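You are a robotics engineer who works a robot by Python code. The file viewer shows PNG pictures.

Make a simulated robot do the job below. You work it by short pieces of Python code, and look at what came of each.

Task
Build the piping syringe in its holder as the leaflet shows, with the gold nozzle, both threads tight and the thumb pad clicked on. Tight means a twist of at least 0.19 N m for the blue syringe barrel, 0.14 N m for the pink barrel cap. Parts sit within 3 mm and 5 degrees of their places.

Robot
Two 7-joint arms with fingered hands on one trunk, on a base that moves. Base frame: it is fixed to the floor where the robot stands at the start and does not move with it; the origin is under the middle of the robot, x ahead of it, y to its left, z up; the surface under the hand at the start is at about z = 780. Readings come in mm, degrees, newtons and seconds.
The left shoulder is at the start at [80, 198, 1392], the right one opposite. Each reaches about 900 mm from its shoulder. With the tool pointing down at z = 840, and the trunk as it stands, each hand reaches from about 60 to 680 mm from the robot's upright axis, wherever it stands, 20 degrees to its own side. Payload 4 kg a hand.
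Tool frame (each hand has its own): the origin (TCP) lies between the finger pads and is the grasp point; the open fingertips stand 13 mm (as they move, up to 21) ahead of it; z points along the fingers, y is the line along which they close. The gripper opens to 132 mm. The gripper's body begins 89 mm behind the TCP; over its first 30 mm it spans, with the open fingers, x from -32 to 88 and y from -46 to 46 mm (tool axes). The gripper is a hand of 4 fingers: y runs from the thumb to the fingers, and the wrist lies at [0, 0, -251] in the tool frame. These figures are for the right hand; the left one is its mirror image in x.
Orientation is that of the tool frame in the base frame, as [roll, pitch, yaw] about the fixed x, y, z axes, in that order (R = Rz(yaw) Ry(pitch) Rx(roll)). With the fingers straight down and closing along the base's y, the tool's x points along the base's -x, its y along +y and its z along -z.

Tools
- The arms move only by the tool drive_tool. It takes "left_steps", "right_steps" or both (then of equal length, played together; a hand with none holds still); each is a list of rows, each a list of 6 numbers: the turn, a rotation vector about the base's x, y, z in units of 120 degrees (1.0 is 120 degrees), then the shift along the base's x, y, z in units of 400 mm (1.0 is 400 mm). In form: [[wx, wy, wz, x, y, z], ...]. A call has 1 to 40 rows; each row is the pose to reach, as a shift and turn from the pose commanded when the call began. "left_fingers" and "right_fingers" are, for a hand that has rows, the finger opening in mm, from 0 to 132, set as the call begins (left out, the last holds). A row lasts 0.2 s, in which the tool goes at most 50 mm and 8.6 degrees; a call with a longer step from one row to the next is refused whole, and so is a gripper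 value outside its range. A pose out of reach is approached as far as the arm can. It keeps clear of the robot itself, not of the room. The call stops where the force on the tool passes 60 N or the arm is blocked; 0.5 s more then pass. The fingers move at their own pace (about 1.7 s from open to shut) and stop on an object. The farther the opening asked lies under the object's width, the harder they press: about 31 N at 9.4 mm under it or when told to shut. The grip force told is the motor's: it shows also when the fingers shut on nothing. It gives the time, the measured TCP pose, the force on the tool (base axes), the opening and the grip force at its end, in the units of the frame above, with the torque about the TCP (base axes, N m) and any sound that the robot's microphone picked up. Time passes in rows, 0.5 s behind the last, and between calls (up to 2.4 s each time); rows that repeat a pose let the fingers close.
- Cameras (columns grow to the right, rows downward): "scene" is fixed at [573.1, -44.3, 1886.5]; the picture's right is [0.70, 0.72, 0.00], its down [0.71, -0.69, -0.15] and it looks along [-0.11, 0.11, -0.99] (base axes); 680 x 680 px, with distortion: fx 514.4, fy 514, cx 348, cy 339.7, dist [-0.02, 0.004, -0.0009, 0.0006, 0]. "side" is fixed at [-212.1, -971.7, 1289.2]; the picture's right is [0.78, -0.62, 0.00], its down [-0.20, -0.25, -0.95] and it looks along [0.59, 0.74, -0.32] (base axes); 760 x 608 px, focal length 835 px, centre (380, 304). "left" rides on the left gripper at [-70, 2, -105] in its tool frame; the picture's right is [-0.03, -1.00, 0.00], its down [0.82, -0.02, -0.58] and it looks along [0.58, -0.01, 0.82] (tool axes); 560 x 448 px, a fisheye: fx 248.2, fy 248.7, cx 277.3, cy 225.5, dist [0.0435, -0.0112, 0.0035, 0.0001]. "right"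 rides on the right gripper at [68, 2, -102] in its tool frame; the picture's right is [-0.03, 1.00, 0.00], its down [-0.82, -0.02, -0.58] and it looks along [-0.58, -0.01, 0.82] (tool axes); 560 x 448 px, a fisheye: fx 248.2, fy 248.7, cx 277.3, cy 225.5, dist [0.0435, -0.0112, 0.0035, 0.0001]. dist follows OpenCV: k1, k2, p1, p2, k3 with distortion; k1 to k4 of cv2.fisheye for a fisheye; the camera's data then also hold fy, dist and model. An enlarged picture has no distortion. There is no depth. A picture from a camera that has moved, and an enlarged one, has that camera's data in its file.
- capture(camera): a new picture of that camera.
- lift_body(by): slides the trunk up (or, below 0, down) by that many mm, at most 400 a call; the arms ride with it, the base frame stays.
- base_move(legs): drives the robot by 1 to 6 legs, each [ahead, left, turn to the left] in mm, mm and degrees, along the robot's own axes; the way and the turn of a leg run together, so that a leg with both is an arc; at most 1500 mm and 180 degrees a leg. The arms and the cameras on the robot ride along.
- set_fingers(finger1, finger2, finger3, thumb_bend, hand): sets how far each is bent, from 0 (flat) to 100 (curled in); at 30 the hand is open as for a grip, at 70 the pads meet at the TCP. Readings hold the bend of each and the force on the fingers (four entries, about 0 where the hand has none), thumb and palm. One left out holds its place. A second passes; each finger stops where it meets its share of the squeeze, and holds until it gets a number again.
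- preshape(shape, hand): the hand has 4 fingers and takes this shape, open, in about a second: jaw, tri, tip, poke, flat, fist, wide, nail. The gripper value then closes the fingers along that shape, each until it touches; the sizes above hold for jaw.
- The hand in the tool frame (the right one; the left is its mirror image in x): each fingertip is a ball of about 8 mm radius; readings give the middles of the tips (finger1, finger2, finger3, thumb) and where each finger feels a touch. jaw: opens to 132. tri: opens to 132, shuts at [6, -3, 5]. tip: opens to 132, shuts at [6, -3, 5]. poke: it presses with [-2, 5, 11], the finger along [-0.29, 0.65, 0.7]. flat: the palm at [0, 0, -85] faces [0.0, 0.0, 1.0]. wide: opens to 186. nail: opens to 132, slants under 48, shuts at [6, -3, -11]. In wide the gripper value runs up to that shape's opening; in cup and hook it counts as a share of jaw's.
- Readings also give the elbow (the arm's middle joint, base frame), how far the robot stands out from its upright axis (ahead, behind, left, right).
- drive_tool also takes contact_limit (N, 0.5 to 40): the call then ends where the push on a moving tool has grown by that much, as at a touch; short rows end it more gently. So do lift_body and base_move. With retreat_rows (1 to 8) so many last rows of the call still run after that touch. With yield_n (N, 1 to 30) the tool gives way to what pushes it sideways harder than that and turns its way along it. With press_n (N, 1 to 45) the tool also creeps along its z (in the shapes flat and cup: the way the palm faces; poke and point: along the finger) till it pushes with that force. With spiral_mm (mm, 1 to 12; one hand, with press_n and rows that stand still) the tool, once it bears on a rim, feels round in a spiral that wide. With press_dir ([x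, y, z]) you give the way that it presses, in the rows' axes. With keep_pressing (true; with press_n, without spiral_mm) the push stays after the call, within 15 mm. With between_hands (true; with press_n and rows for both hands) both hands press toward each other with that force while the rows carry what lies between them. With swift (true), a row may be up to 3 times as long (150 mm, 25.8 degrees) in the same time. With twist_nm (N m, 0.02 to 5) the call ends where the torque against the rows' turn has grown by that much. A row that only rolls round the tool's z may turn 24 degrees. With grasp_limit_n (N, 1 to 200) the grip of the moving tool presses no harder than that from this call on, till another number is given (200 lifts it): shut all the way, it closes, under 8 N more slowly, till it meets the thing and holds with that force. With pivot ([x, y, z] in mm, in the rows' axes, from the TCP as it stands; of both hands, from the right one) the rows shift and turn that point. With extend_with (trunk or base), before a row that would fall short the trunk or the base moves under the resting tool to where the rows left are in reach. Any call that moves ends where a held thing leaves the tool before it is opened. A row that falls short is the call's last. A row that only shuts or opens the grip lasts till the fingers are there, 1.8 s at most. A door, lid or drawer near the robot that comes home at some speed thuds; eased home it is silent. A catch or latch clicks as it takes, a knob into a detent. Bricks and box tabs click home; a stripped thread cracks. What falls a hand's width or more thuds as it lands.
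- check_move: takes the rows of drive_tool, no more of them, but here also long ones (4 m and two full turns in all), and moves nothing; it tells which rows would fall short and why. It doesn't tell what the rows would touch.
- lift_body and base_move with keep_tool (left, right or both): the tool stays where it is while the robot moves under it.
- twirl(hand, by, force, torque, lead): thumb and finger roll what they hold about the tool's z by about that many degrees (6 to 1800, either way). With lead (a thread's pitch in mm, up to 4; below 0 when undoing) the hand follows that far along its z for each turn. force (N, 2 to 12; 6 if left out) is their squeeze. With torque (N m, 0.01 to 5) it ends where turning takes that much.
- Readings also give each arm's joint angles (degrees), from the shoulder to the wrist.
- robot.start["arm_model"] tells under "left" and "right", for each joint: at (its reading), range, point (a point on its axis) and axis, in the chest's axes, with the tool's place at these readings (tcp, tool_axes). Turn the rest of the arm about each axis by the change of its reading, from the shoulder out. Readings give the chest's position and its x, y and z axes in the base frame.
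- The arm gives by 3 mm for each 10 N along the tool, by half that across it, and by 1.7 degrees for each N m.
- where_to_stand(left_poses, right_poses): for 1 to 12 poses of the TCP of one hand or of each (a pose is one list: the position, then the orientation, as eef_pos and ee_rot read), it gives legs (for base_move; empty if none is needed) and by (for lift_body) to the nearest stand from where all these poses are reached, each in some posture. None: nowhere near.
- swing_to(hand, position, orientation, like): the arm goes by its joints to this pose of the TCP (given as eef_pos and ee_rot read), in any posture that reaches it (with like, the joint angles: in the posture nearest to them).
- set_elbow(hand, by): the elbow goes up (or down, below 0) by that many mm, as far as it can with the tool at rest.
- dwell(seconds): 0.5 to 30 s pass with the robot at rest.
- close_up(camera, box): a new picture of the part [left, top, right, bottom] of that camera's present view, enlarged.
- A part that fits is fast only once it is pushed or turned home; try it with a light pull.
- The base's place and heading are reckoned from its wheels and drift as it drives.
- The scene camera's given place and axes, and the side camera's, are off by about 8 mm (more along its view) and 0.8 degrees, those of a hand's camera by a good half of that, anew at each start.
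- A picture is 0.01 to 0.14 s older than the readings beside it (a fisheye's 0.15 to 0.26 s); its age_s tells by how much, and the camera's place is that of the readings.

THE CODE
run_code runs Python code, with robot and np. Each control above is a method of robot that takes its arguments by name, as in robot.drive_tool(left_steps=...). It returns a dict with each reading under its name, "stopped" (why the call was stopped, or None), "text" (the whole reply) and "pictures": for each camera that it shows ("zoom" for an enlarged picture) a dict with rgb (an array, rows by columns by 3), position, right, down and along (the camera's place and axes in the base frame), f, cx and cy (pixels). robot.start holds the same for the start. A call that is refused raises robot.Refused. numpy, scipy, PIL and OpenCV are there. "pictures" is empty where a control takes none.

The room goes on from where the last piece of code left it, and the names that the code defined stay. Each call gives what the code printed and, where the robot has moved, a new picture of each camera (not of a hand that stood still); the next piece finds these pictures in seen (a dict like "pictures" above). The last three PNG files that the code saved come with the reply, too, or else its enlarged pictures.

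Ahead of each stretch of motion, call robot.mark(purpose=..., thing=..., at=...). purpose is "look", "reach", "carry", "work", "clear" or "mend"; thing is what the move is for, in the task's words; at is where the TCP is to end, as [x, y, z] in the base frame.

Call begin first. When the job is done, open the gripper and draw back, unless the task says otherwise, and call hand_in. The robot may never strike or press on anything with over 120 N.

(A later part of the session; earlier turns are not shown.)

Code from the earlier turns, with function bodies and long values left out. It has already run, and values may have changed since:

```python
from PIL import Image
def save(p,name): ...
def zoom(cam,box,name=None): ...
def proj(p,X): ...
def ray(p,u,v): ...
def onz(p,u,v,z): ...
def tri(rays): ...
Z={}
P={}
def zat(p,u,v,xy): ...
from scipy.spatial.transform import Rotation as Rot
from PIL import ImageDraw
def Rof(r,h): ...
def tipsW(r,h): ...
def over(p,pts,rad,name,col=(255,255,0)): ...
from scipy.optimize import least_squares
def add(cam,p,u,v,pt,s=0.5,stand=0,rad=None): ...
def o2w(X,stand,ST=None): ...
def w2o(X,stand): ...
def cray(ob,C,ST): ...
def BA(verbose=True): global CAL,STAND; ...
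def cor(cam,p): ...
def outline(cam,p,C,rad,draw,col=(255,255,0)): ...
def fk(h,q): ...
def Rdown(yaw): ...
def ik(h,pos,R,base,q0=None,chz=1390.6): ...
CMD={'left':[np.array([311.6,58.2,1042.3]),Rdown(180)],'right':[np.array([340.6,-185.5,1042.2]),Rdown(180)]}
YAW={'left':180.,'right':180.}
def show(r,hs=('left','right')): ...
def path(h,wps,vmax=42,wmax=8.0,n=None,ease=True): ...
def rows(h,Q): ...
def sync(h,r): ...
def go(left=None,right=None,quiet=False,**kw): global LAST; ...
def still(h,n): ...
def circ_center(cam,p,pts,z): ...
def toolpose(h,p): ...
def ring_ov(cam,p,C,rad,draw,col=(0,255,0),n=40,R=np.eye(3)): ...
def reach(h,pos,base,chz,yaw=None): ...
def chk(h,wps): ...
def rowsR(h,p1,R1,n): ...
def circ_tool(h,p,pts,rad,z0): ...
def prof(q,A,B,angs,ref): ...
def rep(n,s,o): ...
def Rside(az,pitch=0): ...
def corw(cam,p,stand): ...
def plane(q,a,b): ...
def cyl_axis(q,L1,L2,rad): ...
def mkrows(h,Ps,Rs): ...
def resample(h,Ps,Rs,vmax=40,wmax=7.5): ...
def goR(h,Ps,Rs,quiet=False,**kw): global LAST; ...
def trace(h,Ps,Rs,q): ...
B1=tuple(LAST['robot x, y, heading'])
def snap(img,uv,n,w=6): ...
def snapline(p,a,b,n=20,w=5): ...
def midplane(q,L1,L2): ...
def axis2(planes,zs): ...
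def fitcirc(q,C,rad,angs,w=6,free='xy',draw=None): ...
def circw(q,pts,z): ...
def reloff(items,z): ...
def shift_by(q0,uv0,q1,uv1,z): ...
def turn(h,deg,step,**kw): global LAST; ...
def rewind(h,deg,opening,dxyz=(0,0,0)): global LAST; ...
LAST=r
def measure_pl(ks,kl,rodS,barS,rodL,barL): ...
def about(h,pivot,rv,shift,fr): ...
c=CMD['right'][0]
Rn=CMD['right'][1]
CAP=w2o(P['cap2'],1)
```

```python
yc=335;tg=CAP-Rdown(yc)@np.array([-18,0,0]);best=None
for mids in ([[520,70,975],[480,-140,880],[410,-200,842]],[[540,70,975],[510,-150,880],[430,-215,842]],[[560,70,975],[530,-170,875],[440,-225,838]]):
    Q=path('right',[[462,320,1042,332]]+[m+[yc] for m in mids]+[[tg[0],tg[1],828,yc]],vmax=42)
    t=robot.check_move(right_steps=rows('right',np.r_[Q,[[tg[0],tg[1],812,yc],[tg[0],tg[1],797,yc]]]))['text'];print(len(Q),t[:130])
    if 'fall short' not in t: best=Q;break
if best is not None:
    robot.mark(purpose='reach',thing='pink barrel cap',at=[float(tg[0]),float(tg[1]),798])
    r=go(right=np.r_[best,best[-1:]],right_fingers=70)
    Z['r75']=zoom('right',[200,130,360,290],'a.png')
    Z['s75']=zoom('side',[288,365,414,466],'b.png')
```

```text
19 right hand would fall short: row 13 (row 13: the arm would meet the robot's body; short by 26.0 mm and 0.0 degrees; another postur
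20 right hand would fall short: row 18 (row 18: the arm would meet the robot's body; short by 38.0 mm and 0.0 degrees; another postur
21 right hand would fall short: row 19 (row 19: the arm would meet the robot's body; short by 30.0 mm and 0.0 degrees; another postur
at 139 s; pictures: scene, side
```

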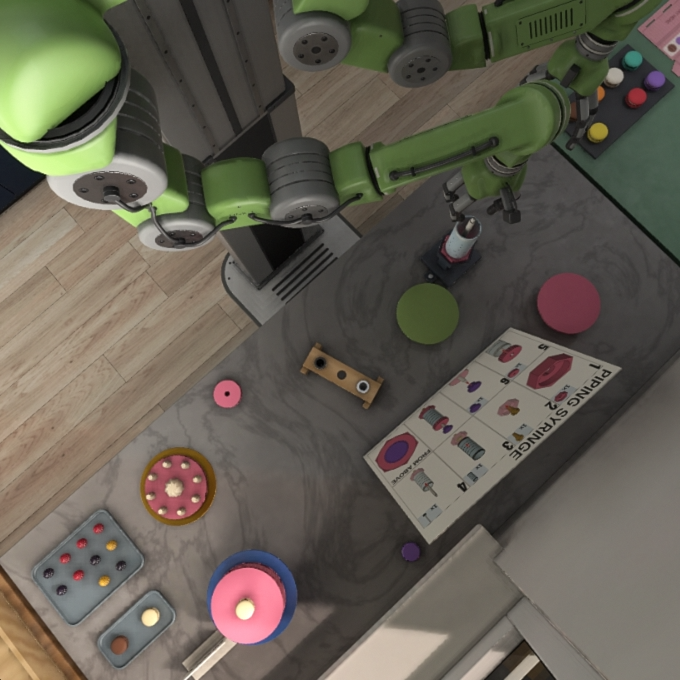

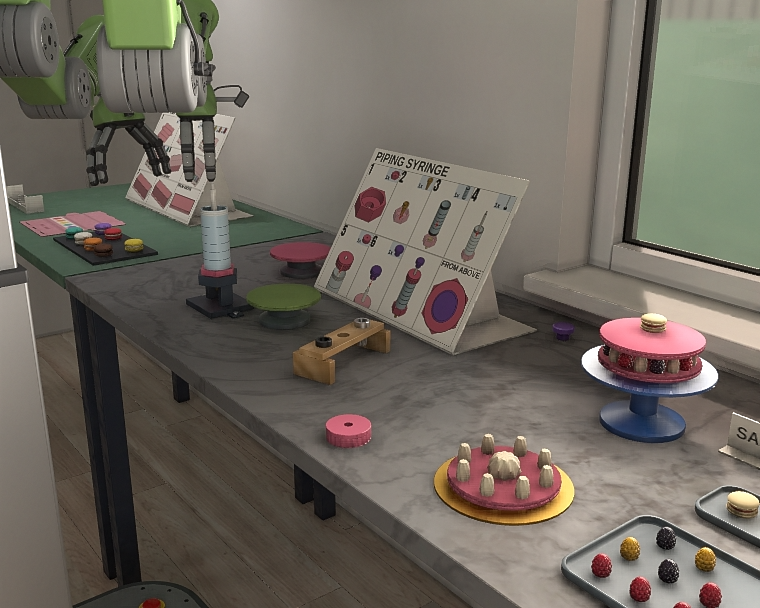

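```python
def mk(v2,mids,zend=828):
    Q1=path('right',[[462,320,1042,332]]+[m+[yc] for m in mids]+[[tg[0],tg[1],zend,yc]],vmax=4,wmax=8,ease=False)
    out=[];acc=0
    for i in range(1,len(Q1)):
        acc+=np.linalg.norm(Q1[i,:3]-Q1[i-1,:3]);lim=(20 if not out else 42) if Q1[i,1]>-60 else v2
        if acc>=lim-2: out.append(Q1[i]);acc=0
    return np.array(out+[Q1[-1]])
for v2 in (25,15):
  for mids in ([[520,70,975],[480,-140,880],[410,-200,842]],[[510,70,965],[440,-120,870],[385,-190,838]]):
    Q=mk(v2,mids)
    t=robot.check_move(right_steps=rows('right',np.r_[Q,[[tg[0],tg[1],812,yc],[tg[0],tg[1],797,yc]]]))['text'];print(v2,len(Q),t.split('\n')[0])
trace('right',Q[8::2,:3],[Rdown(yc)]*len(Q[8::2]),np.array([-20,-30,60,65,135,130,-100]))
```

```text
25 22 every row is in reach
25 20 right hand would fall short: row 12 (row 12: the arm would meet the robot's body; short by 9.0 mm and 0.0 degrees; another posture of the arm reaches the last pose; with extend_with the robot looks for a place from which the rows are in reach)
15 27 right hand would fall short: row 13 (row 13: the arm would meet the robot's body; short by 10.0 mm and 0.0 degrees; another posture of the arm reaches the last pose; with extend_with the robot looks for a place from which the rows are in reach)
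15 24 right hand would fall short: row 13 (row 13: the arm would meet the robot's body; short by 16.0 mm and 0.0 degrees; another posture of the arm reaches the last pose; with extend_with the robot looks for a place from which the rows are in reach)
[501.  13. 939.] z [-0. -0. -1.] q [  -9.  -39.   70.   75.  130.  134. -106.] 0.0 wrist [ 501.   13. 1191.] elb [ 202.  -35. 1143.]
[472. -60. 901.] z [-0. -0. -1.] q [   5.  -45.   65.   79.  137.  124. -113.] 0.0 wrist [ 472.  -60. 1152.] elb [ 166.  -34. 1136.]
[459. -86. 887.] z [-0. -0. -1.] q [  11.  -46.   64.   80.  139.  121. -117.] 0.0 wrist [ 458.  -86. 1139.] elb [ 156.  -30. 1134.]
[ 445. -112.  874.] z [-0. -0. -1.] q [  17.  -47.   62.   80.  141.  117. -121.] 0.0 wrist [ 445. -112. 1125.] elb [ 150.  -24. 1132.]
[ 429. -137.  862.] z [-0. -0. -1.] q [  23.  -47.   61.   80.  142.  114. -126.] 0.0 wrist [ 429. -137. 1114.] elb [ 147.  -18. 1131.]
[ 411. -161.  852.] z [-0. -0. -1.] q [  30.  -48.   60.   79.  144.  112. -131.] 0.0 wrist [ 411. -161. 1103.] elb [ 144.  -10. 1131.]
[ 391. -184.  841.] z [-0. -0. -1.] q [  37.  -48.   59.   79.  145.  109. -137.] 0.0 wrist [ 391. -183. 1093.] elb [ 145.   -3. 1130.]
[ 370. -205.  830.] z [-0. -0. -1.] q [  44.  -48.   58.   77.  146.  107. -142.] 0.0 wrist [ 370. -205. 1081.] elb [ 149.    3. 1128.]
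at 139 s; pictures: scene, side
```

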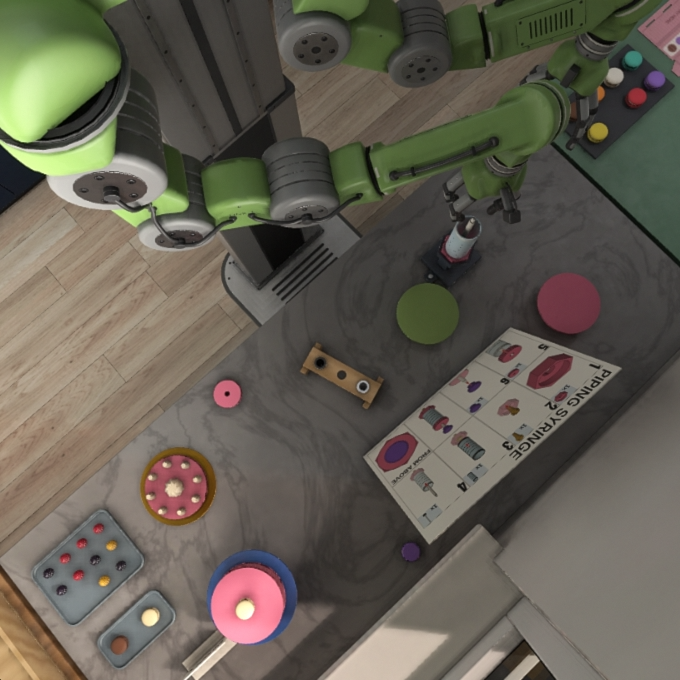

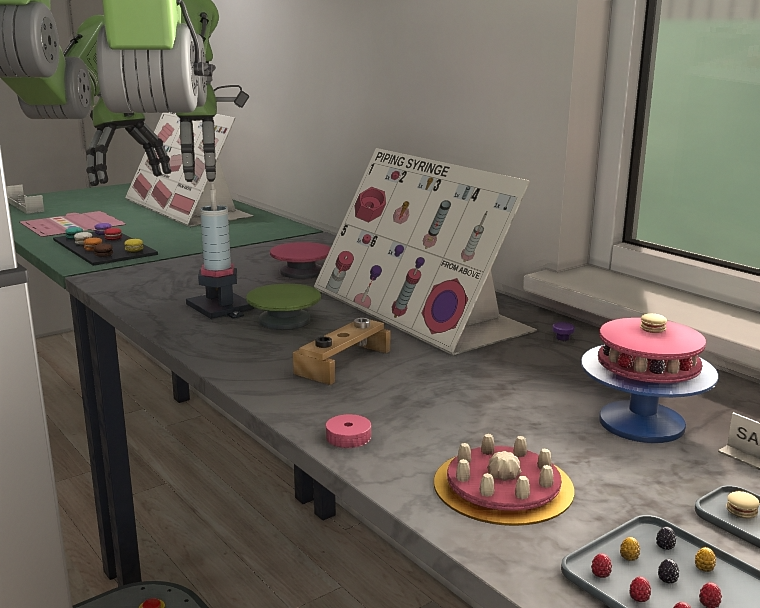

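```python
best=None
for v2,mids in ((25,[[540,70,960],[495,-140,862],[415,-200,835]]),(25,[[520,70,975],[480,-140,880],[410,-200,842]])):
    Q=mk(v2,mids)
    t=robot.check_move(right_steps=rows('right',np.r_[Q,[[tg[0],tg[1],812,yc],[tg[0],tg[1],797,yc]]]))['text'];print(v2,len(Q),t.split('\n')[0][:100])
    if 'fall short' not in t: best=Q;break
print(best[:,:3].round(0).T)
robot.mark(purpose='reach',thing='pink barrel cap',at=[float(tg[0]),float(tg[1]),798])
r=go(right=np.r_[best,best[-1:]],right_fingers=70)
Z['r75']=zoom('right',[200,130,360,290],'a.png')
Z['s75']=zoom('side',[288,365,414,466],'b.png')
```

```text
25 22 right hand would fall short: row 20 (row 20: the arm would meet the robot's body; short by 23.0 mm a
25 22 every row is in reach
[[ 455.  469.  482.  495.  506.  514.  519.  520.  517.  511.  505.  499.  493.  487.  479.  466.  450.  432.  412.  390.  368.  368.]
 [ 339.  297.  256.  215.  174.  134.   93.   52.   11.  -29.  -61.  -82. -103. -123. -143. -161. -177. -190. -199. -205. -207. -207.]
 [1040. 1041. 1035. 1025. 1012.  998.  983.  968.  953.  935.  920.  910.  900.  889.  878.  869.  860.  851.  843.  835.  828.  828.]]
t 142.6 stopped None
right [498.9, -78.6, 911.6] [178.1, 0.0, -24.8] F [-0.2, -0.1, 0.0] M [-0.01, -0.03, 0.02] w 69.2 g 0.1
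  tips [[17.7, 43.3, 4.6], [-17.8, 42.5, 5.0], [-17.6, -42.4, 4.9], [18.5, -41.9, 6.3]] ff [0.0, 0.0, 0.0, 0.0, 0.0, 0.0] q [6.4, -44.7, 78.5, 63.7, 136.4, 121.4, -113.2]
  >> right hand out of reach, approached as far as the arm can: row 12 (row 12: the arm would meet the robot's body; short by 4.0 mm and 0.0 degrees)
  >> right joints allow a turn about the tool's z of: [310.0, -60.0]
  >> stops so far: 1
at 143 s; pictures: scene, right, side, a.png, b.png
```

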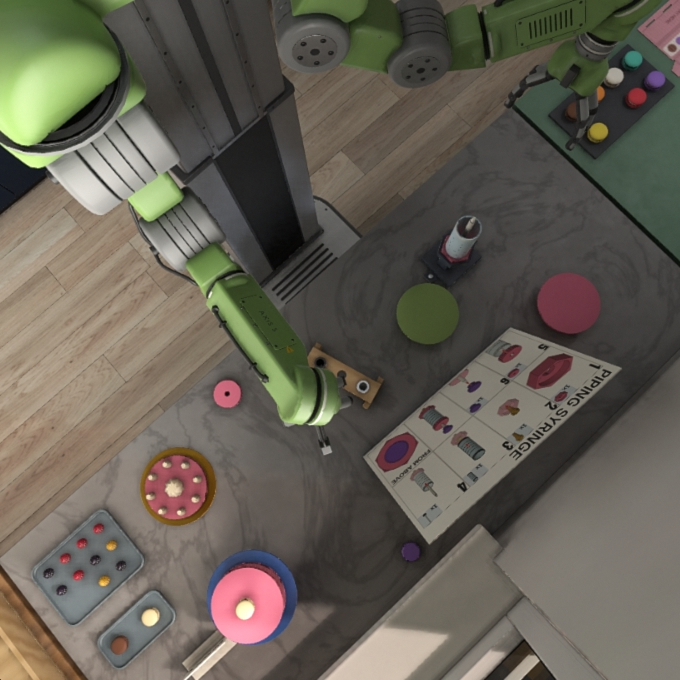

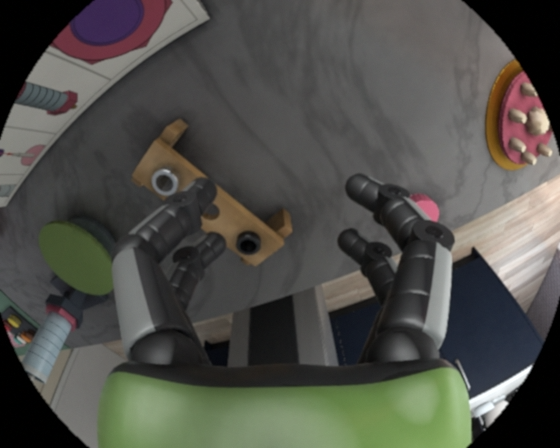

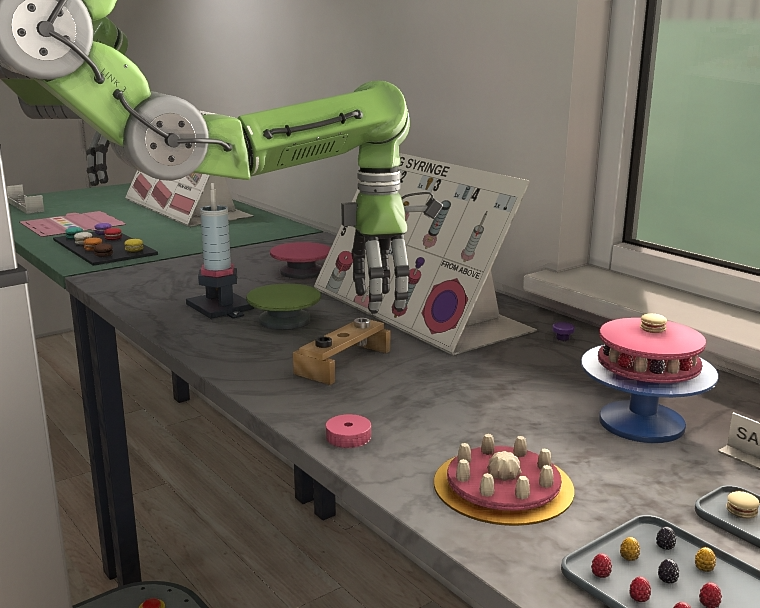

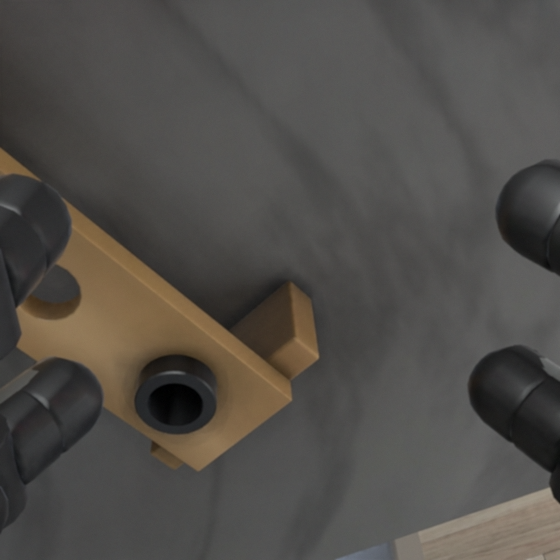

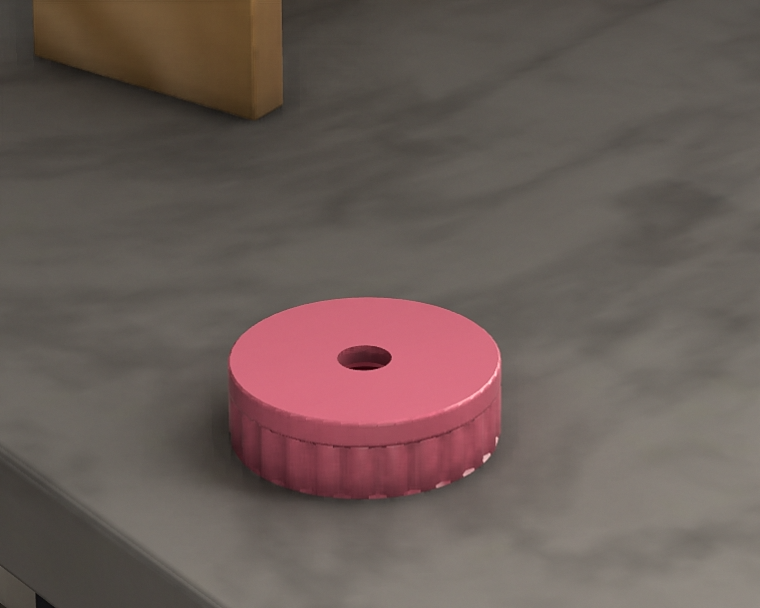

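```python
qa=np.array(LAST['right_joint angles']);CHZ=LAST['chest position'][2]
def ik2(pos,R,j3):
    Rb=Rot.from_euler('z',B1[2],degrees=True).as_matrix();c=np.array([B1[0]+1.4,B1[1],CHZ]);p=Rb.T@(np.array(pos)-c);Rt=Rb.T@R
    def f(q):
        a,b,_=fk('right',q);return np.r_[a-p,300*Rot.from_matrix(b@Rt.T).as_rotvec(),q[2]-j3]
    s=least_squares(f,[44,-30,j3,95,140,115,-148]);return s.x,fk('right',s.x)[2]
for j3 in(50,35,20,10,0):
    q,pts=ik2([tg[0],tg[1],830],Rdown(yc),j3);print(j3,q.round(0),pts[2].round(0),pts[3].round(0))
qb,_=ik2([tg[0],tg[1],830],Rdown(yc),20)
for a in np.linspace(0,1,6):
    p_,R_,_=fk('right',qa+(qb-qa)*a);print((p_+[B1[0]+1.4,B1[1],CHZ]).round(0),R_[:,2].round(2))
```

```text
50 [  44.  -43.   50.   84.  144.  111. -145.] [  -3. -117. -122.] [  36. -155. -285.]
35 [  44.  -35.   35.   95.  141.  117. -148.] [  10. -130. -137.] [  35. -154. -305.]
20 [  44.  -27.   20.  105.  139.  121. -151.] [  24. -144. -149.] [  35. -154. -320.]
10 [  44.  -22.   10.  111.  137.  123. -152.] [  35. -154. -156.] [  35. -154. -327.]
0 [  44.  -17.    0.  116.  137.  124. -153.] [  45. -164. -161.] [  35. -154. -332.]
[498. -80. 911.] [-0.01 -0.03 -1.  ]
[ 480. -116.  888.] [-0.01 -0.02 -1.  ]
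[ 456. -148.  868.] [-0.01 -0.02 -1.  ]
[ 428. -174.  851.] [-0.01 -0.01 -1.  ]
[ 398. -194.  839.] [-0.01 -0.   -1.  ]
[ 366. -209.  830.] [-0. -0. -1.]
at 143 s; pictures: none, as the robot has not moved
```

```python
r=robot.swing_to(hand='right',position=[float(tg[0]),float(tg[1]),830.],orientation=[180.,0.,float(yc-360)],like=[float(x) for x in qb]);LAST=r;show(r,['right'])
CMD['right']=[np.array([tg[0],tg[1],830.]),Rdown(yc)];YAW['right']=yc
Z['r75']=zoom('right',[200,130,360,290],'a.png')
Z['s75']=zoom('side',[288,365,414,466],'b.png')
```

```text
t 143.7 stopped stopped (right hand): the arm was blocked (arm near the robot's body); the commanded pose is now the measured one
right [472.2, -96.5, 883.4] [171.4, 2.6, -31.4] F [0.3, 0.3, 0.1] M [0.01, 0.0, -0.02] w 69.3 g 0.0
  tips [[17.7, 43.3, 4.6], [-17.8, 42.5, 5.0], [-18.1, -42.6, 4.9], [18.5, -41.9, 6.3]] ff [0.0, 0.1, 0.0, 0.1, 0.0, 0.1] q [6.3, -43.3, 76.0, 60.2, 131.0, 122.5, -107.9]
  >> stops so far: 2
  >> stopped (right hand): the arm was blocked (arm near the robot's body); the commanded pose is now the measured one
at 144 s; pictures: scene, right, side, a.png, b.png
```

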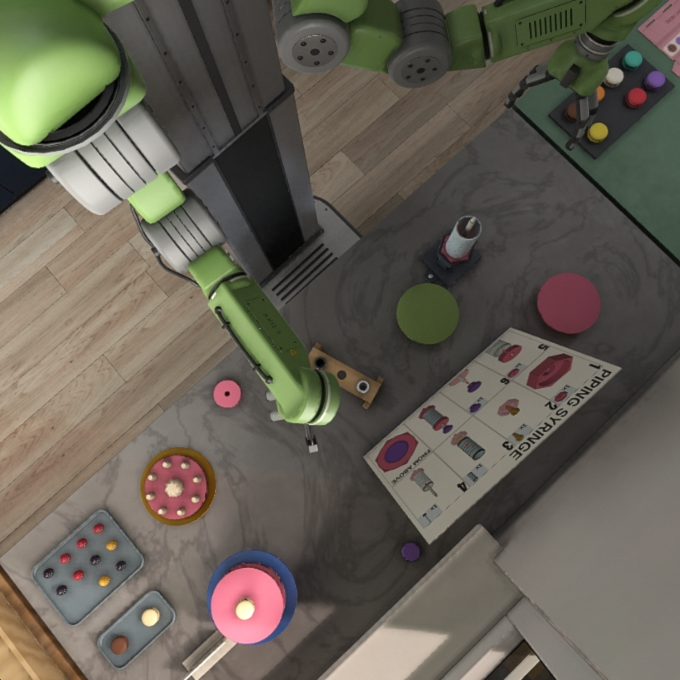

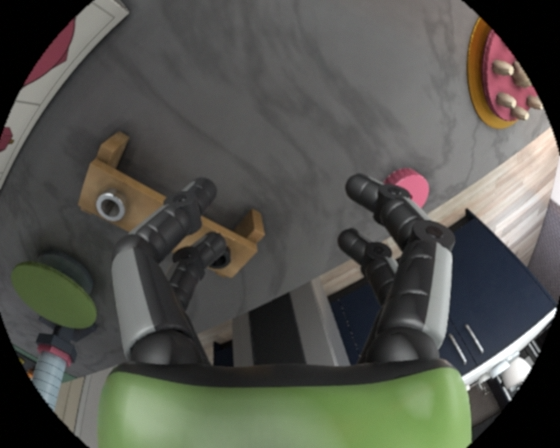

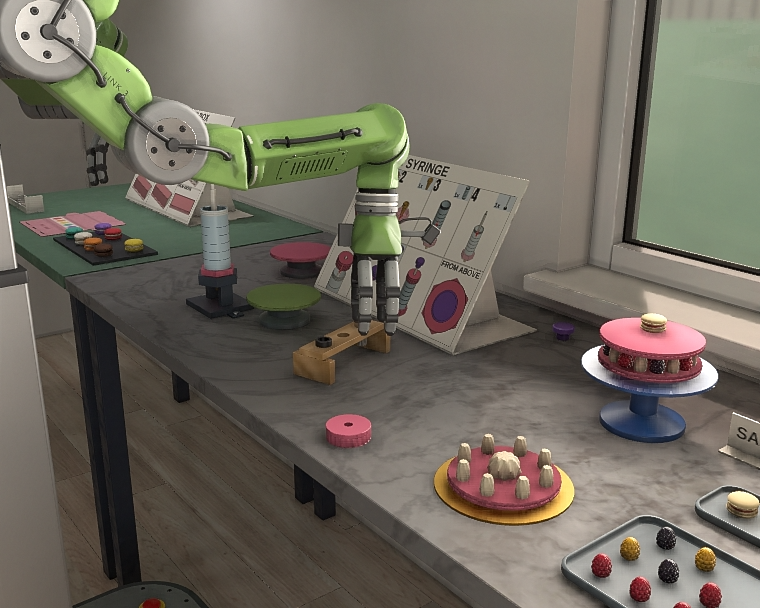

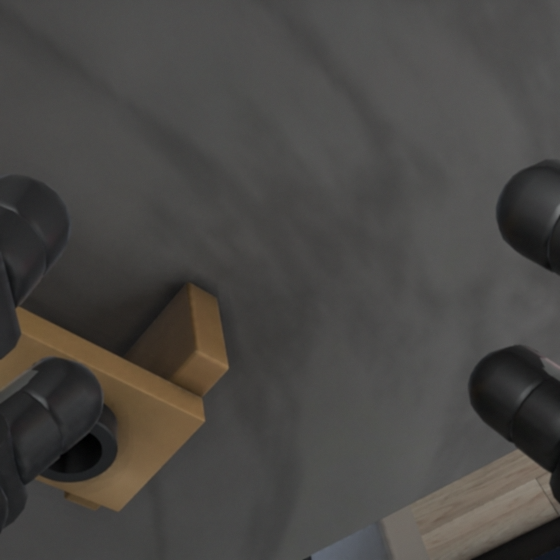

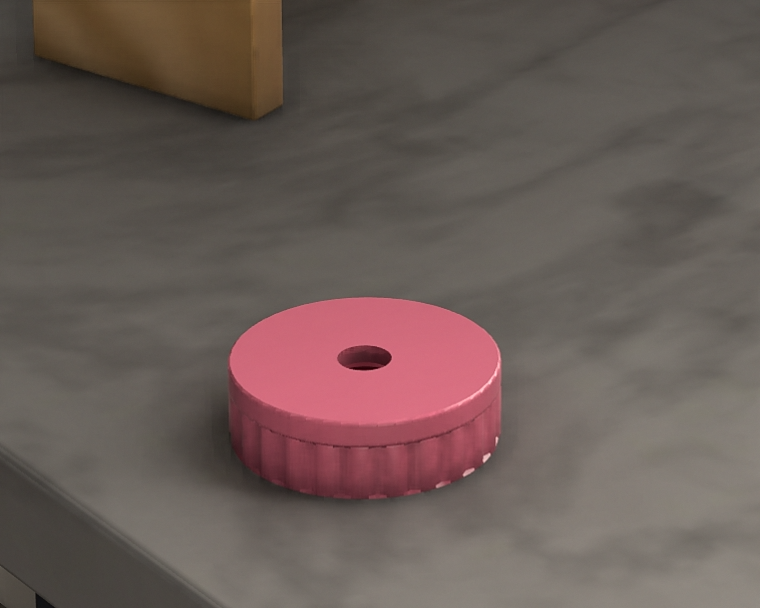

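```python
print(LAST['right_elbow'])
r=robot.set_elbow(hand='right',by=-65);LAST=r;show(r,['right']);print(r['right_elbow'])
sync('right',r);CMD['right'][1]=Rof(r,'right')
Q=path('right',[[420,-175,850,yc],[tg[0],tg[1],830,yc]],vmax=28)
t=robot.check_move(right_steps=rows('right',np.r_[Q,[[tg[0],tg[1],812,yc],[tg[0],tg[1],797,yc]]]))['text'];print(len(Q),t.split('\n')[0][:200])
trace('right',Q[:,:3],[Rdown(yc)]*len(Q),np.array(r['right_joint angles']))
```

```text
[192.8, -37.8, 1152.4]
t 144.8 stopped None
right [472.4, -96.5, 883.5] [171.4, 2.6, -31.4] F [-1.2, 1.4, 0.4] M [0.02, 0.0, -0.01] w 69.3 g 0.1
  tips [[17.7, 43.3, 4.6], [-17.8, 42.5, 5.0], [-18.1, -42.6, 4.9], [18.5, -41.9, 6.3]] ff [0.0, 0.0, 0.0, 0.0, 0.0, 0.0] q [6.3, -43.0, 75.3, 61.4, 130.3, 123.7, -108.8]
  >> stops so far: 2
[198.4, -36.1, 1144.5]
8 every row is in reach
[ 467. -109.  879.] z [-0. -0. -1.] q [  15.  -48.   73.   69.  142.  115. -118.] 0.0 wrist [ 467. -109. 1130.] elb [ 170.  -31. 1145.]
[ 456. -130.  870.] z [-0. -0. -1.] q [  20.  -49.   73.   69.  143.  113. -122.] 0.0 wrist [ 456. -130. 1122.] elb [ 167.  -28. 1144.]
[ 442. -150.  862.] z [-0. -0. -1.] q [  25.  -49.   72.   69.  144.  111. -126.] 0.0 wrist [ 442. -150. 1113.] elb [ 164.  -24. 1143.]
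[ 426. -169.  853.] z [-0. -0. -1.] q [  30.  -50.   71.   69.  145.  109. -129.] 0.0 wrist [ 426. -169. 1105.] elb [ 161.  -19. 1142.]
[ 408. -185.  845.] z [-0. -0. -1.] q [  35.  -51.   71.   69.  146.  107. -133.] 0.0 wrist [ 408. -185. 1096.] elb [ 157.  -13. 1142.]
[ 388. -198.  837.] z [-0. -0. -1.] q [  40.  -52.   70.   69.  147.  105. -137.] 0.0 wrist [ 387. -198. 1088.] elb [ 154.   -6. 1142.]
[ 373. -205.  832.] z [-0. -0. -1.] q [  43.  -53.   70.   70.  148.  104. -140.] 0.0 wrist [ 373. -205. 1083.] elb [ 152.   -0. 1142.]
[ 368. -207.  830.] z [-0. -0. -1.] q [  44.  -54.   69.   70.  148.  103. -141.] 0.0 wrist [ 367. -207. 1081.] elb [ 151.    2. 1142.]
at 145 s; pictures: scene, side
```

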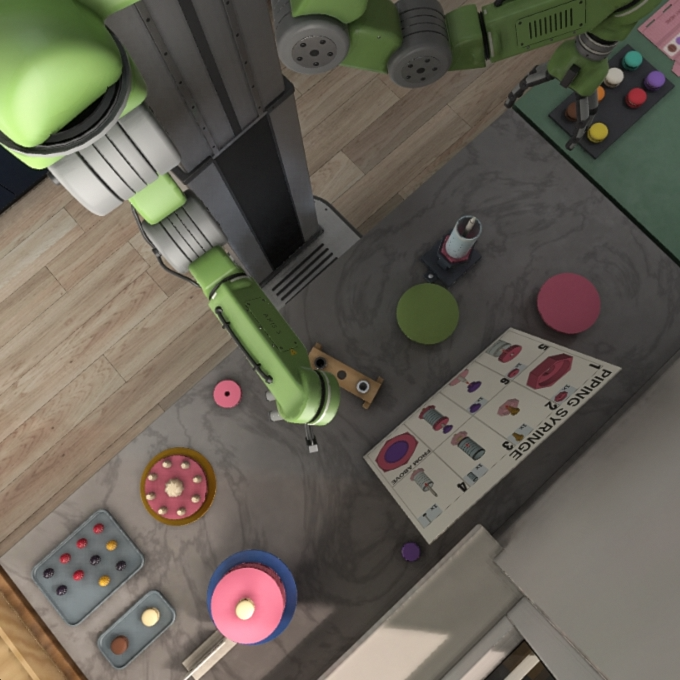

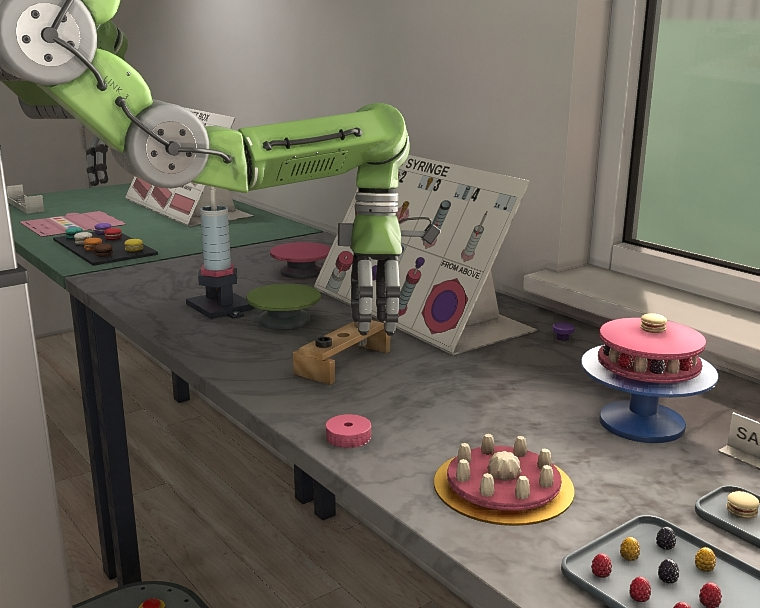

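```python
robot.mark(purpose='reach',thing='pink barrel cap',at=[float(tg[0]),float(tg[1]),798])
r=robot.base_move(legs=[[-100,20,0]],keep_tool='right');LAST=r;show(r);print(r['robot x, y, heading'],r['chest position'])
B1=tuple(r['robot x, y, heading']);CHZ=r['chest position'][2]
sync('right',r);CMD['right'][1]=Rof(r,'right')
Q=path('right',[[425,-170,852,yc],[tg[0],tg[1],830,yc]],vmax=32)
t=robot.check_move(right_steps=rows('right',np.r_[Q,[[tg[0],tg[1],812,yc],[tg[0],tg[1],797,yc]]]))['text'];print(len(Q),t.split('\n')[0][:200])
trace('right',Q[:,:3],[Rdown(yc)]*len(Q),np.array(r['right_joint angles']))
```

```text
t 147.5 stopped None
left [317.1, 614.3, 1000.0] [179.9, -14.1, -81.7] F [-0.6, 0.0, -0.1] M [0.01, -0.02, -0.01] w 120.3 g 0.1
  tips [[-17.5, 67.6, 6.0], [18.7, 68.4, 5.4], [18.2, -68.8, 5.3], [-19.3, -68.1, 4.7]] ff [0.0, 0.1, 0.0, 0.0, 0.0, 0.0] q [54.0, -33.1, 86.2, 55.5, 115.9, 165.0, -116.7]
right [477.3, -95.8, 883.3] [171.5, 2.7, -31.4] F [0.7, -0.6, -0.7] M [-0.02, 0.02, 0.01] w 69.3 g 0.1
  tips [[17.7, 43.3, 4.6], [-17.8, 42.5, 5.0], [-18.1, -42.6, 4.9], [18.5, -41.9, 6.3]] ff [0.1, 0.0, 0.0, 0.0, 0.0, 0.0] q [7.6, -15.5, 65.7, 42.9, 131.0, 122.4, -109.2]
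  >> stops so far: 2
[9.9, 178.4, 0.2] [15.9, 180.3, 1393.6]
7 every row is in reach
[ 470. -110.  878.] z [-0. -0. -1.] q [  14.  -21.   66.   49.  142.  115. -117.] 0.0 wrist [ 470. -110. 1129.] elb [ 172.  -38. 1143.]
[ 455. -135.  868.] z [-0. -0. -1.] q [  18.  -23.   65.   50.  143.  114. -120.] 0.0 wrist [ 455. -135. 1119.] elb [ 163.  -42. 1140.]
[ 437. -158.  858.] z [-0. -0. -1.] q [  22.  -25.   65.   51.  144.  112. -123.] 0.0 wrist [ 437. -158. 1109.] elb [ 153.  -44. 1137.]
[ 415. -178.  848.] z [-0. -0. -1.] q [  26.  -27.   65.   52.  145.  110. -127.] 0.0 wrist [ 415. -178. 1099.] elb [ 142.  -43. 1134.]
[ 391. -195.  838.] z [-0. -0. -1.] q [  31.  -30.   65.   53.  146.  108. -130.] 0.0 wrist [ 391. -195. 1090.] elb [ 129.  -41. 1132.]
[ 374. -204.  832.] z [-0. -0. -1.] q [  33.  -32.   65.   54.  146.  107. -132.] 0.0 wrist [ 374. -204. 1084.] elb [ 120.  -38. 1130.]
[ 368. -207.  830.] z [-0. -0. -1.] q [  35.  -32.   65.   55.  146.  106. -133.] 0.0 wrist [ 367. -207. 1081.] elb [ 117.  -36. 1130.]
at 148 s; pictures: scene, right, left, side
```

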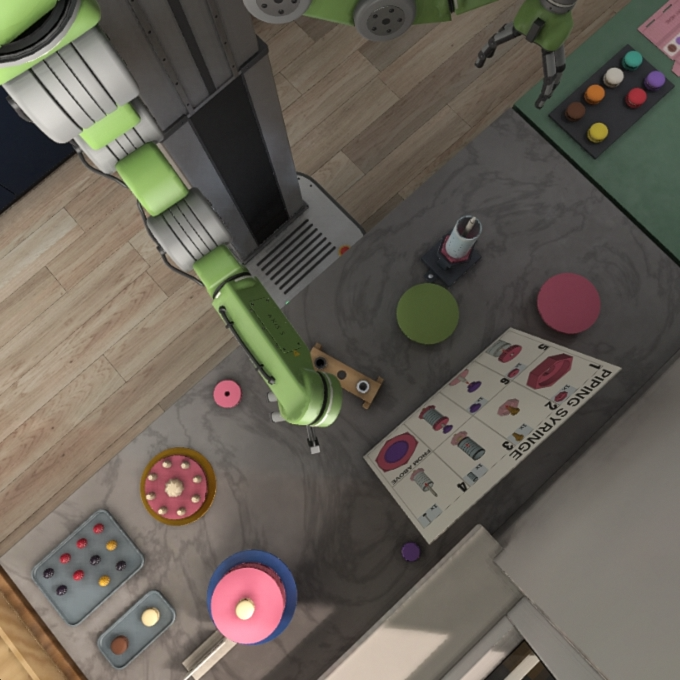

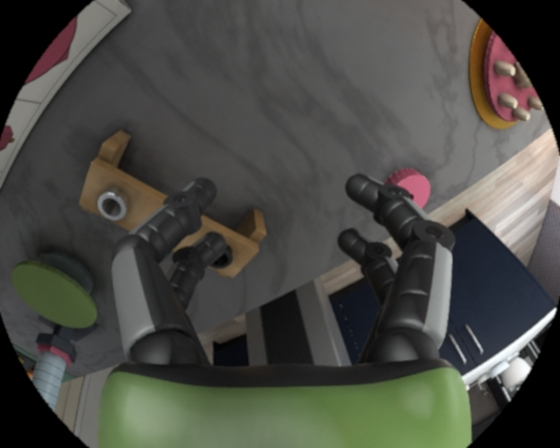

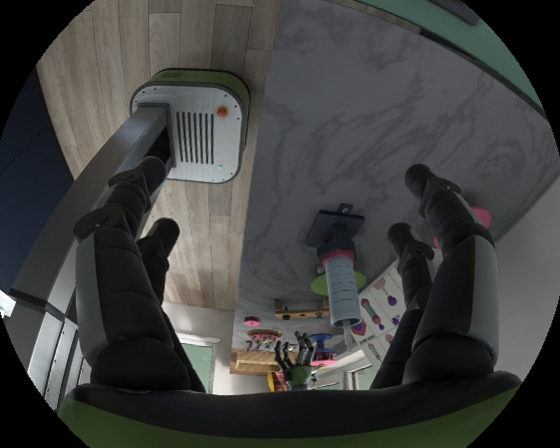

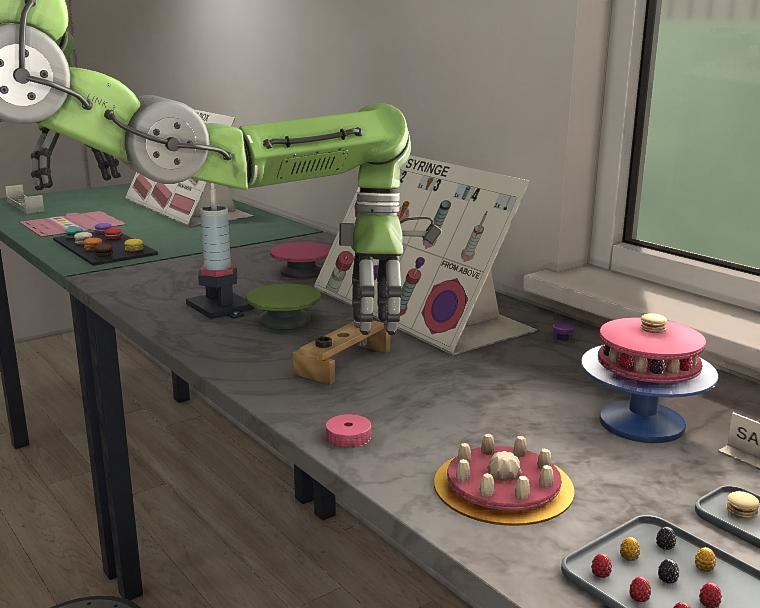

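```python
print(CMD, YAW, tg, yc)
print(np.round(np.array(Q),1))
```

```text
{'left': [array([ 305.,  435., 1000.]), array([[ 0.13503907, -0.99026807,  0.03366902],
       [-0.96085287, -0.1391731 , -0.23956753],
       [ 0.2419219 ,  0.        , -0.97029573]])], 'right': [array([477.3, -95.8, 883.3]), array([[ 0.85260325, -0.50934371, -0.11677623],
       [-0.52043125, -0.84780295, -0.10188951],
       [-0.04710645,  0.14764532, -0.98791793]])]} {'left': np.float64(258.1), 'right': np.float64(328.6)} [ 367.5817919  -207.40855063  798.70678131] 335
[[ 470.3 -110.4  877.8  330.3]
 [ 455.  -135.4  867.9  332.9]
 [ 436.7 -158.2  857.8  334.7]
 [ 415.5 -178.3  847.6  335. ]
 [ 391.2 -195.1  838.1  335. ]
 [ 374.3 -204.2  832.2  335. ]
 [ 367.6 -207.4  830.   335. ]]
at 148 s; pictures: none, as the robot has not moved
```

```python
c=robot.check_move(right_steps=rows('right',np.array(Q)));print(c['text'][:400])
robot.mark(purpose='reach',thing='pink barrel cap',at=[367.6,-207.4,799])
r=go(right=Q,right_fingers=86)
Z['cap1']=zoom('right',[195,90,385,290],'cap1.png')
```

```text
every row is in reach
right fingertips at the last pose, as now bent (base frame): [[365.0, -254.0, 825.0], [333.0, -238.0, 825.0], [368.0, -161.0, 825.0], [402.0, -177.0, 824.0]]
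t 149.3 stopped None
right [364.9, -210.0, 830.0] [179.8, -0.1, -24.9] F [-0.2, -0.6, -0.2] M [-0.02, 0.0, -0.01] w 83.8 g 0.1
  tips [[18.9, 51.3, 4.8], [-17.8, 51.2, 6.5], [-18.7, -49.7, 5.1], [18.3, -50.7, 5.7]] ff [0.0, 0.0, 0.1, 0.0, 0.0, 0.0] q [35.4, -32.8, 65.2, 55.0, 146.4, 105.8, -133.9]
  >> right joints allow a turn about the tool's z of: [310.0, -40.0]
  >> stops so far: 2
at 149 s; pictures: scene, right, side, cap1.png
```

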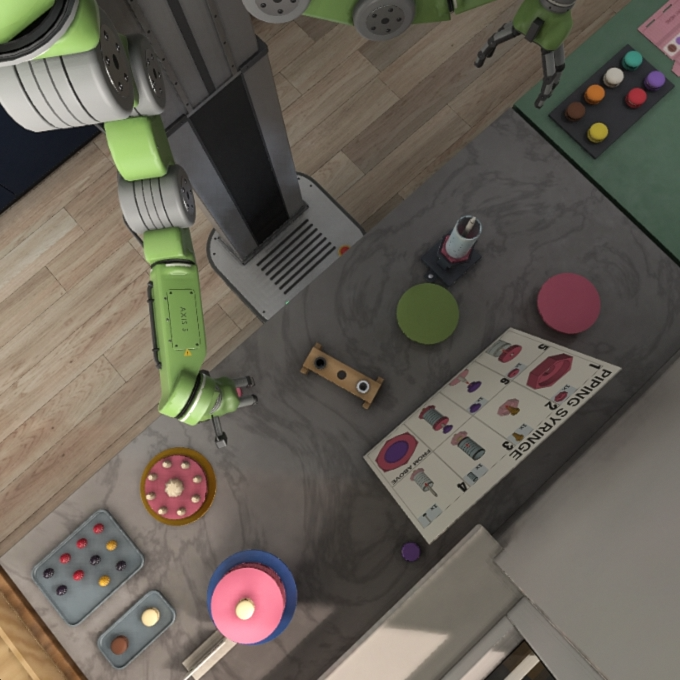

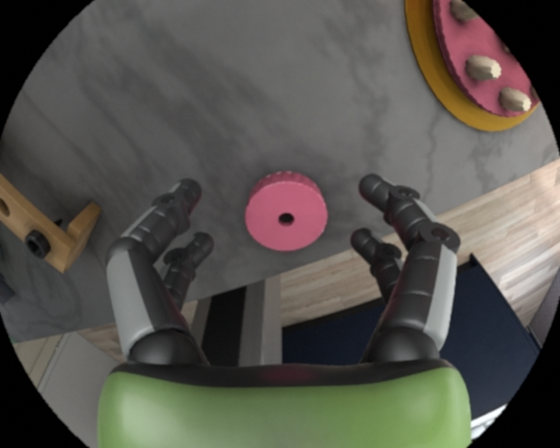

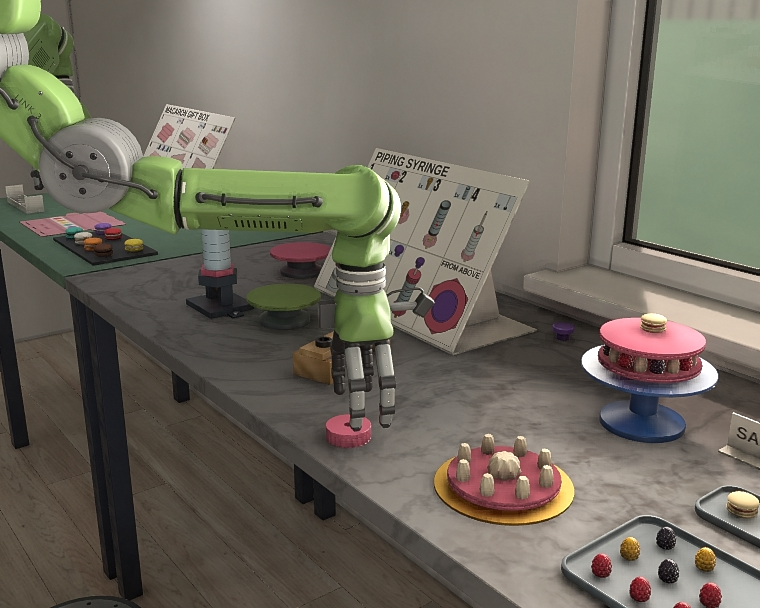

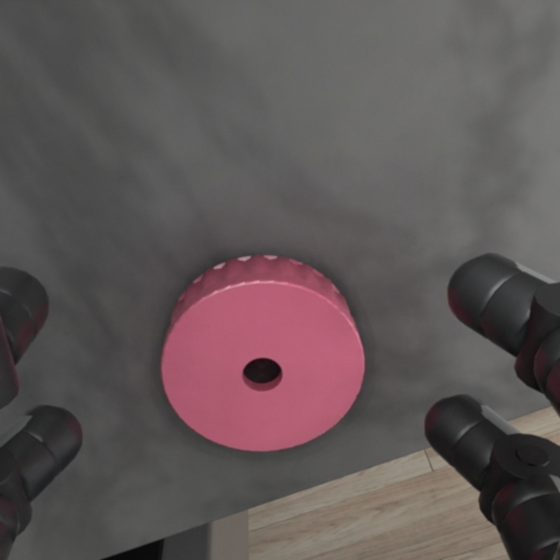

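```python
p=Z['cap1'];q=cor('right',p)
C0,rr=circw(q,[(162,365),(364,365),(263,280),(263,451),(192,302),(334,302)],798.7);print(C0,rr)
C,rad,res=fitcirc(q,C0,rr,np.arange(0,360,6),w=5,free='xyr',draw='f.png');print(C,rad,res)
Ch,rh=circw(q,[(242.5,374),(283,374),(263,357),(263,391)],798.7);print(Ch,rh)
tp,R=toolpose('right',p);print(tp, (C-tp)@R,(Ch-tp)@R)
print(LAST['right_eef_pos'],CMD['right'][0])
```

```text
[ 347.22772196 -206.09281466  798.7       ] 28.50678063811133
[ 347.14283519 -206.04579842  798.7       ] 28.43 0.25
[ 346.79561504 -206.01171082  798.7       ] 5.707899967992456
[ 365.15624707 -209.0246608   828.68378617] [-17.60265816   4.79940044  29.99160288] [-17.93205388   4.91438835  29.99180456]
[364.9, -210.0, 830.0] [ 367.5817919  -207.40855063  830.        ]
at 149 s; pictures: f.png
```

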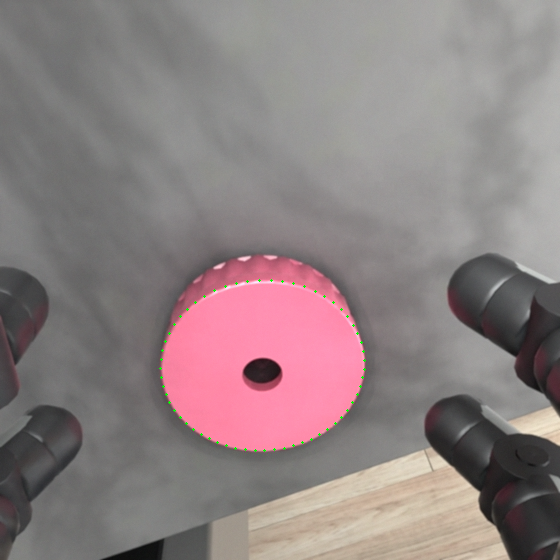

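```python
R=Rdown(YAW['right']);t=CMD['right'][0]+R@[0.2,3.9,0];t[2]=799.3
Q=path('right',[[t[0],t[1],818,yc],[t[0],t[1],t[2],yc]],vmax=12)
c=robot.check_move(right_steps=rows('right',np.array(Q)));print(c['text'][:300])
if c['text'].startswith('every row'):
    r=go(right=Q,grasp_limit_n=15)
    p=Z['cap2']=zoom('right',[185,95,385,295],'cap2.png')
    q=cor('right',p);tp,R=toolpose('right',p)
    C,rad,res=fitcirc(q,tp+R@[-18,0.9,0.6],28.5,np.arange(0,360,6),w=9,free='xyr',draw='f.png');print(C,rad,res,tp,(C-tp)@R)
```

```text
every row is in reach
right fingertips at the last pose, as now bent (base frame): [[360.0, -265.0, 794.0], [327.0, -250.0, 793.0], [370.0, -158.0, 794.0], [404.0, -173.0, 793.0]]
t 150.7 stopped None
right [364.8, -211.9, 798.3] [-179.8, 0.0, -24.9] F [-0.1, 0.6, -0.1] M [-0.01, 0.0, 0.02] w 83.8 g 0.0
  tips [[18.9, 51.3, 4.8], [-17.8, 51.2, 6.5], [-18.7, -49.7, 5.1], [18.3, -50.7, 5.7]] ff [0.0, 0.0, 0.0, 0.1, 0.0, 0.0] q [36.0, -29.4, 60.2, 52.6, 149.3, 100.4, -131.9]
  >> right joints allow a turn about the tool's z of: [310.0, -40.0]
  >> stops so far: 2
[ 349.33713522 -205.47580242  798.72758345] 28.33 0.18 [ 363.98692086 -211.72755201  799.32404779] [-15.9205542    0.48173901   0.60020268]
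at 151 s; pictures: scene, right, side, cap2.png, f.png
```

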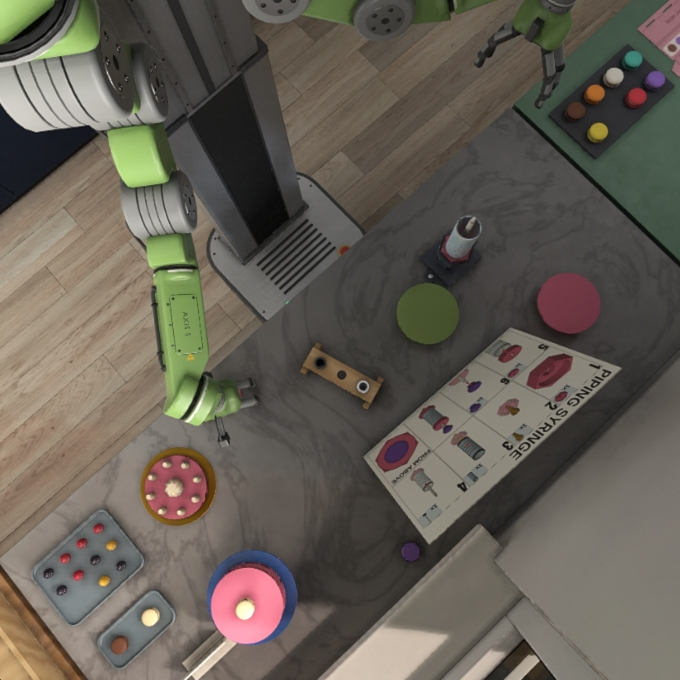

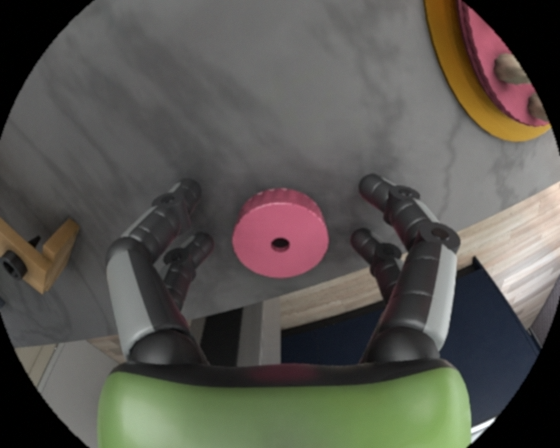

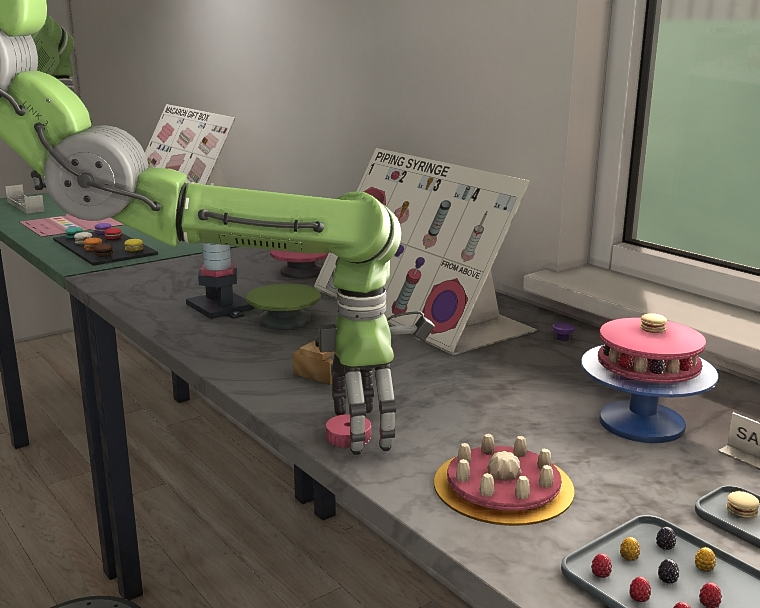

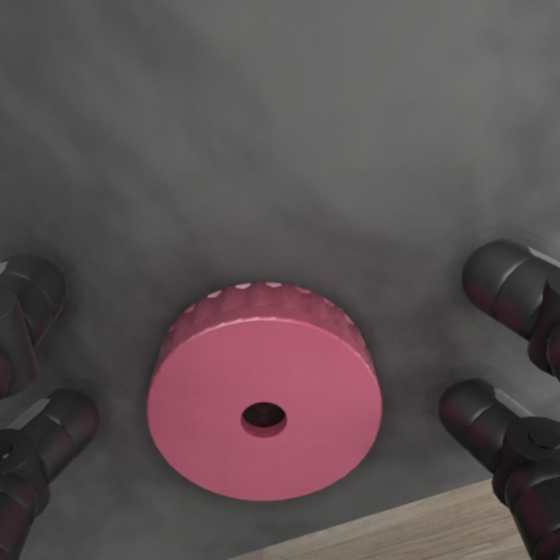

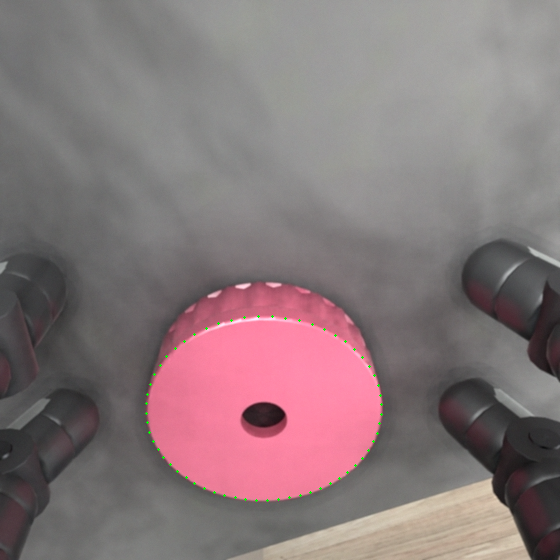

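```python
p=Z['cap2s']=zoom('side',[305,370,415,458],'s.png');q=cor('side',p)
im=Image.fromarray(np.clip(p['rgb']*1.6,0,255).astype(np.uint8));d=ImageDraw.Draw(im)
T=o2w(tipsW(LAST,'right'),1)
for u,v in proj(q,T): d.ellipse([u-3,v-3,u+3,v+3],outline=(0,255,0))
a=np.radians(np.arange(0,360,10))
for z in (798.7,780.5):
    for u,v in proj(q,np.array([349.3,-201.8,z])+29*np.c_[np.cos(a),np.sin(a),0*a]): d.ellipse([u-1,v-1,u+1,v+1],fill=(0,255,255))
im.save('s.png');print(T)
```

```text
[[ 358.36097653 -268.34208525  793.32095883]
 [ 325.12992725 -252.76650867  791.62131825]
 [ 366.86973564 -160.90629858  793.37351645]
 [ 400.84014112 -175.60377226  792.77701075]]
at 151 s; pictures: s.png
```

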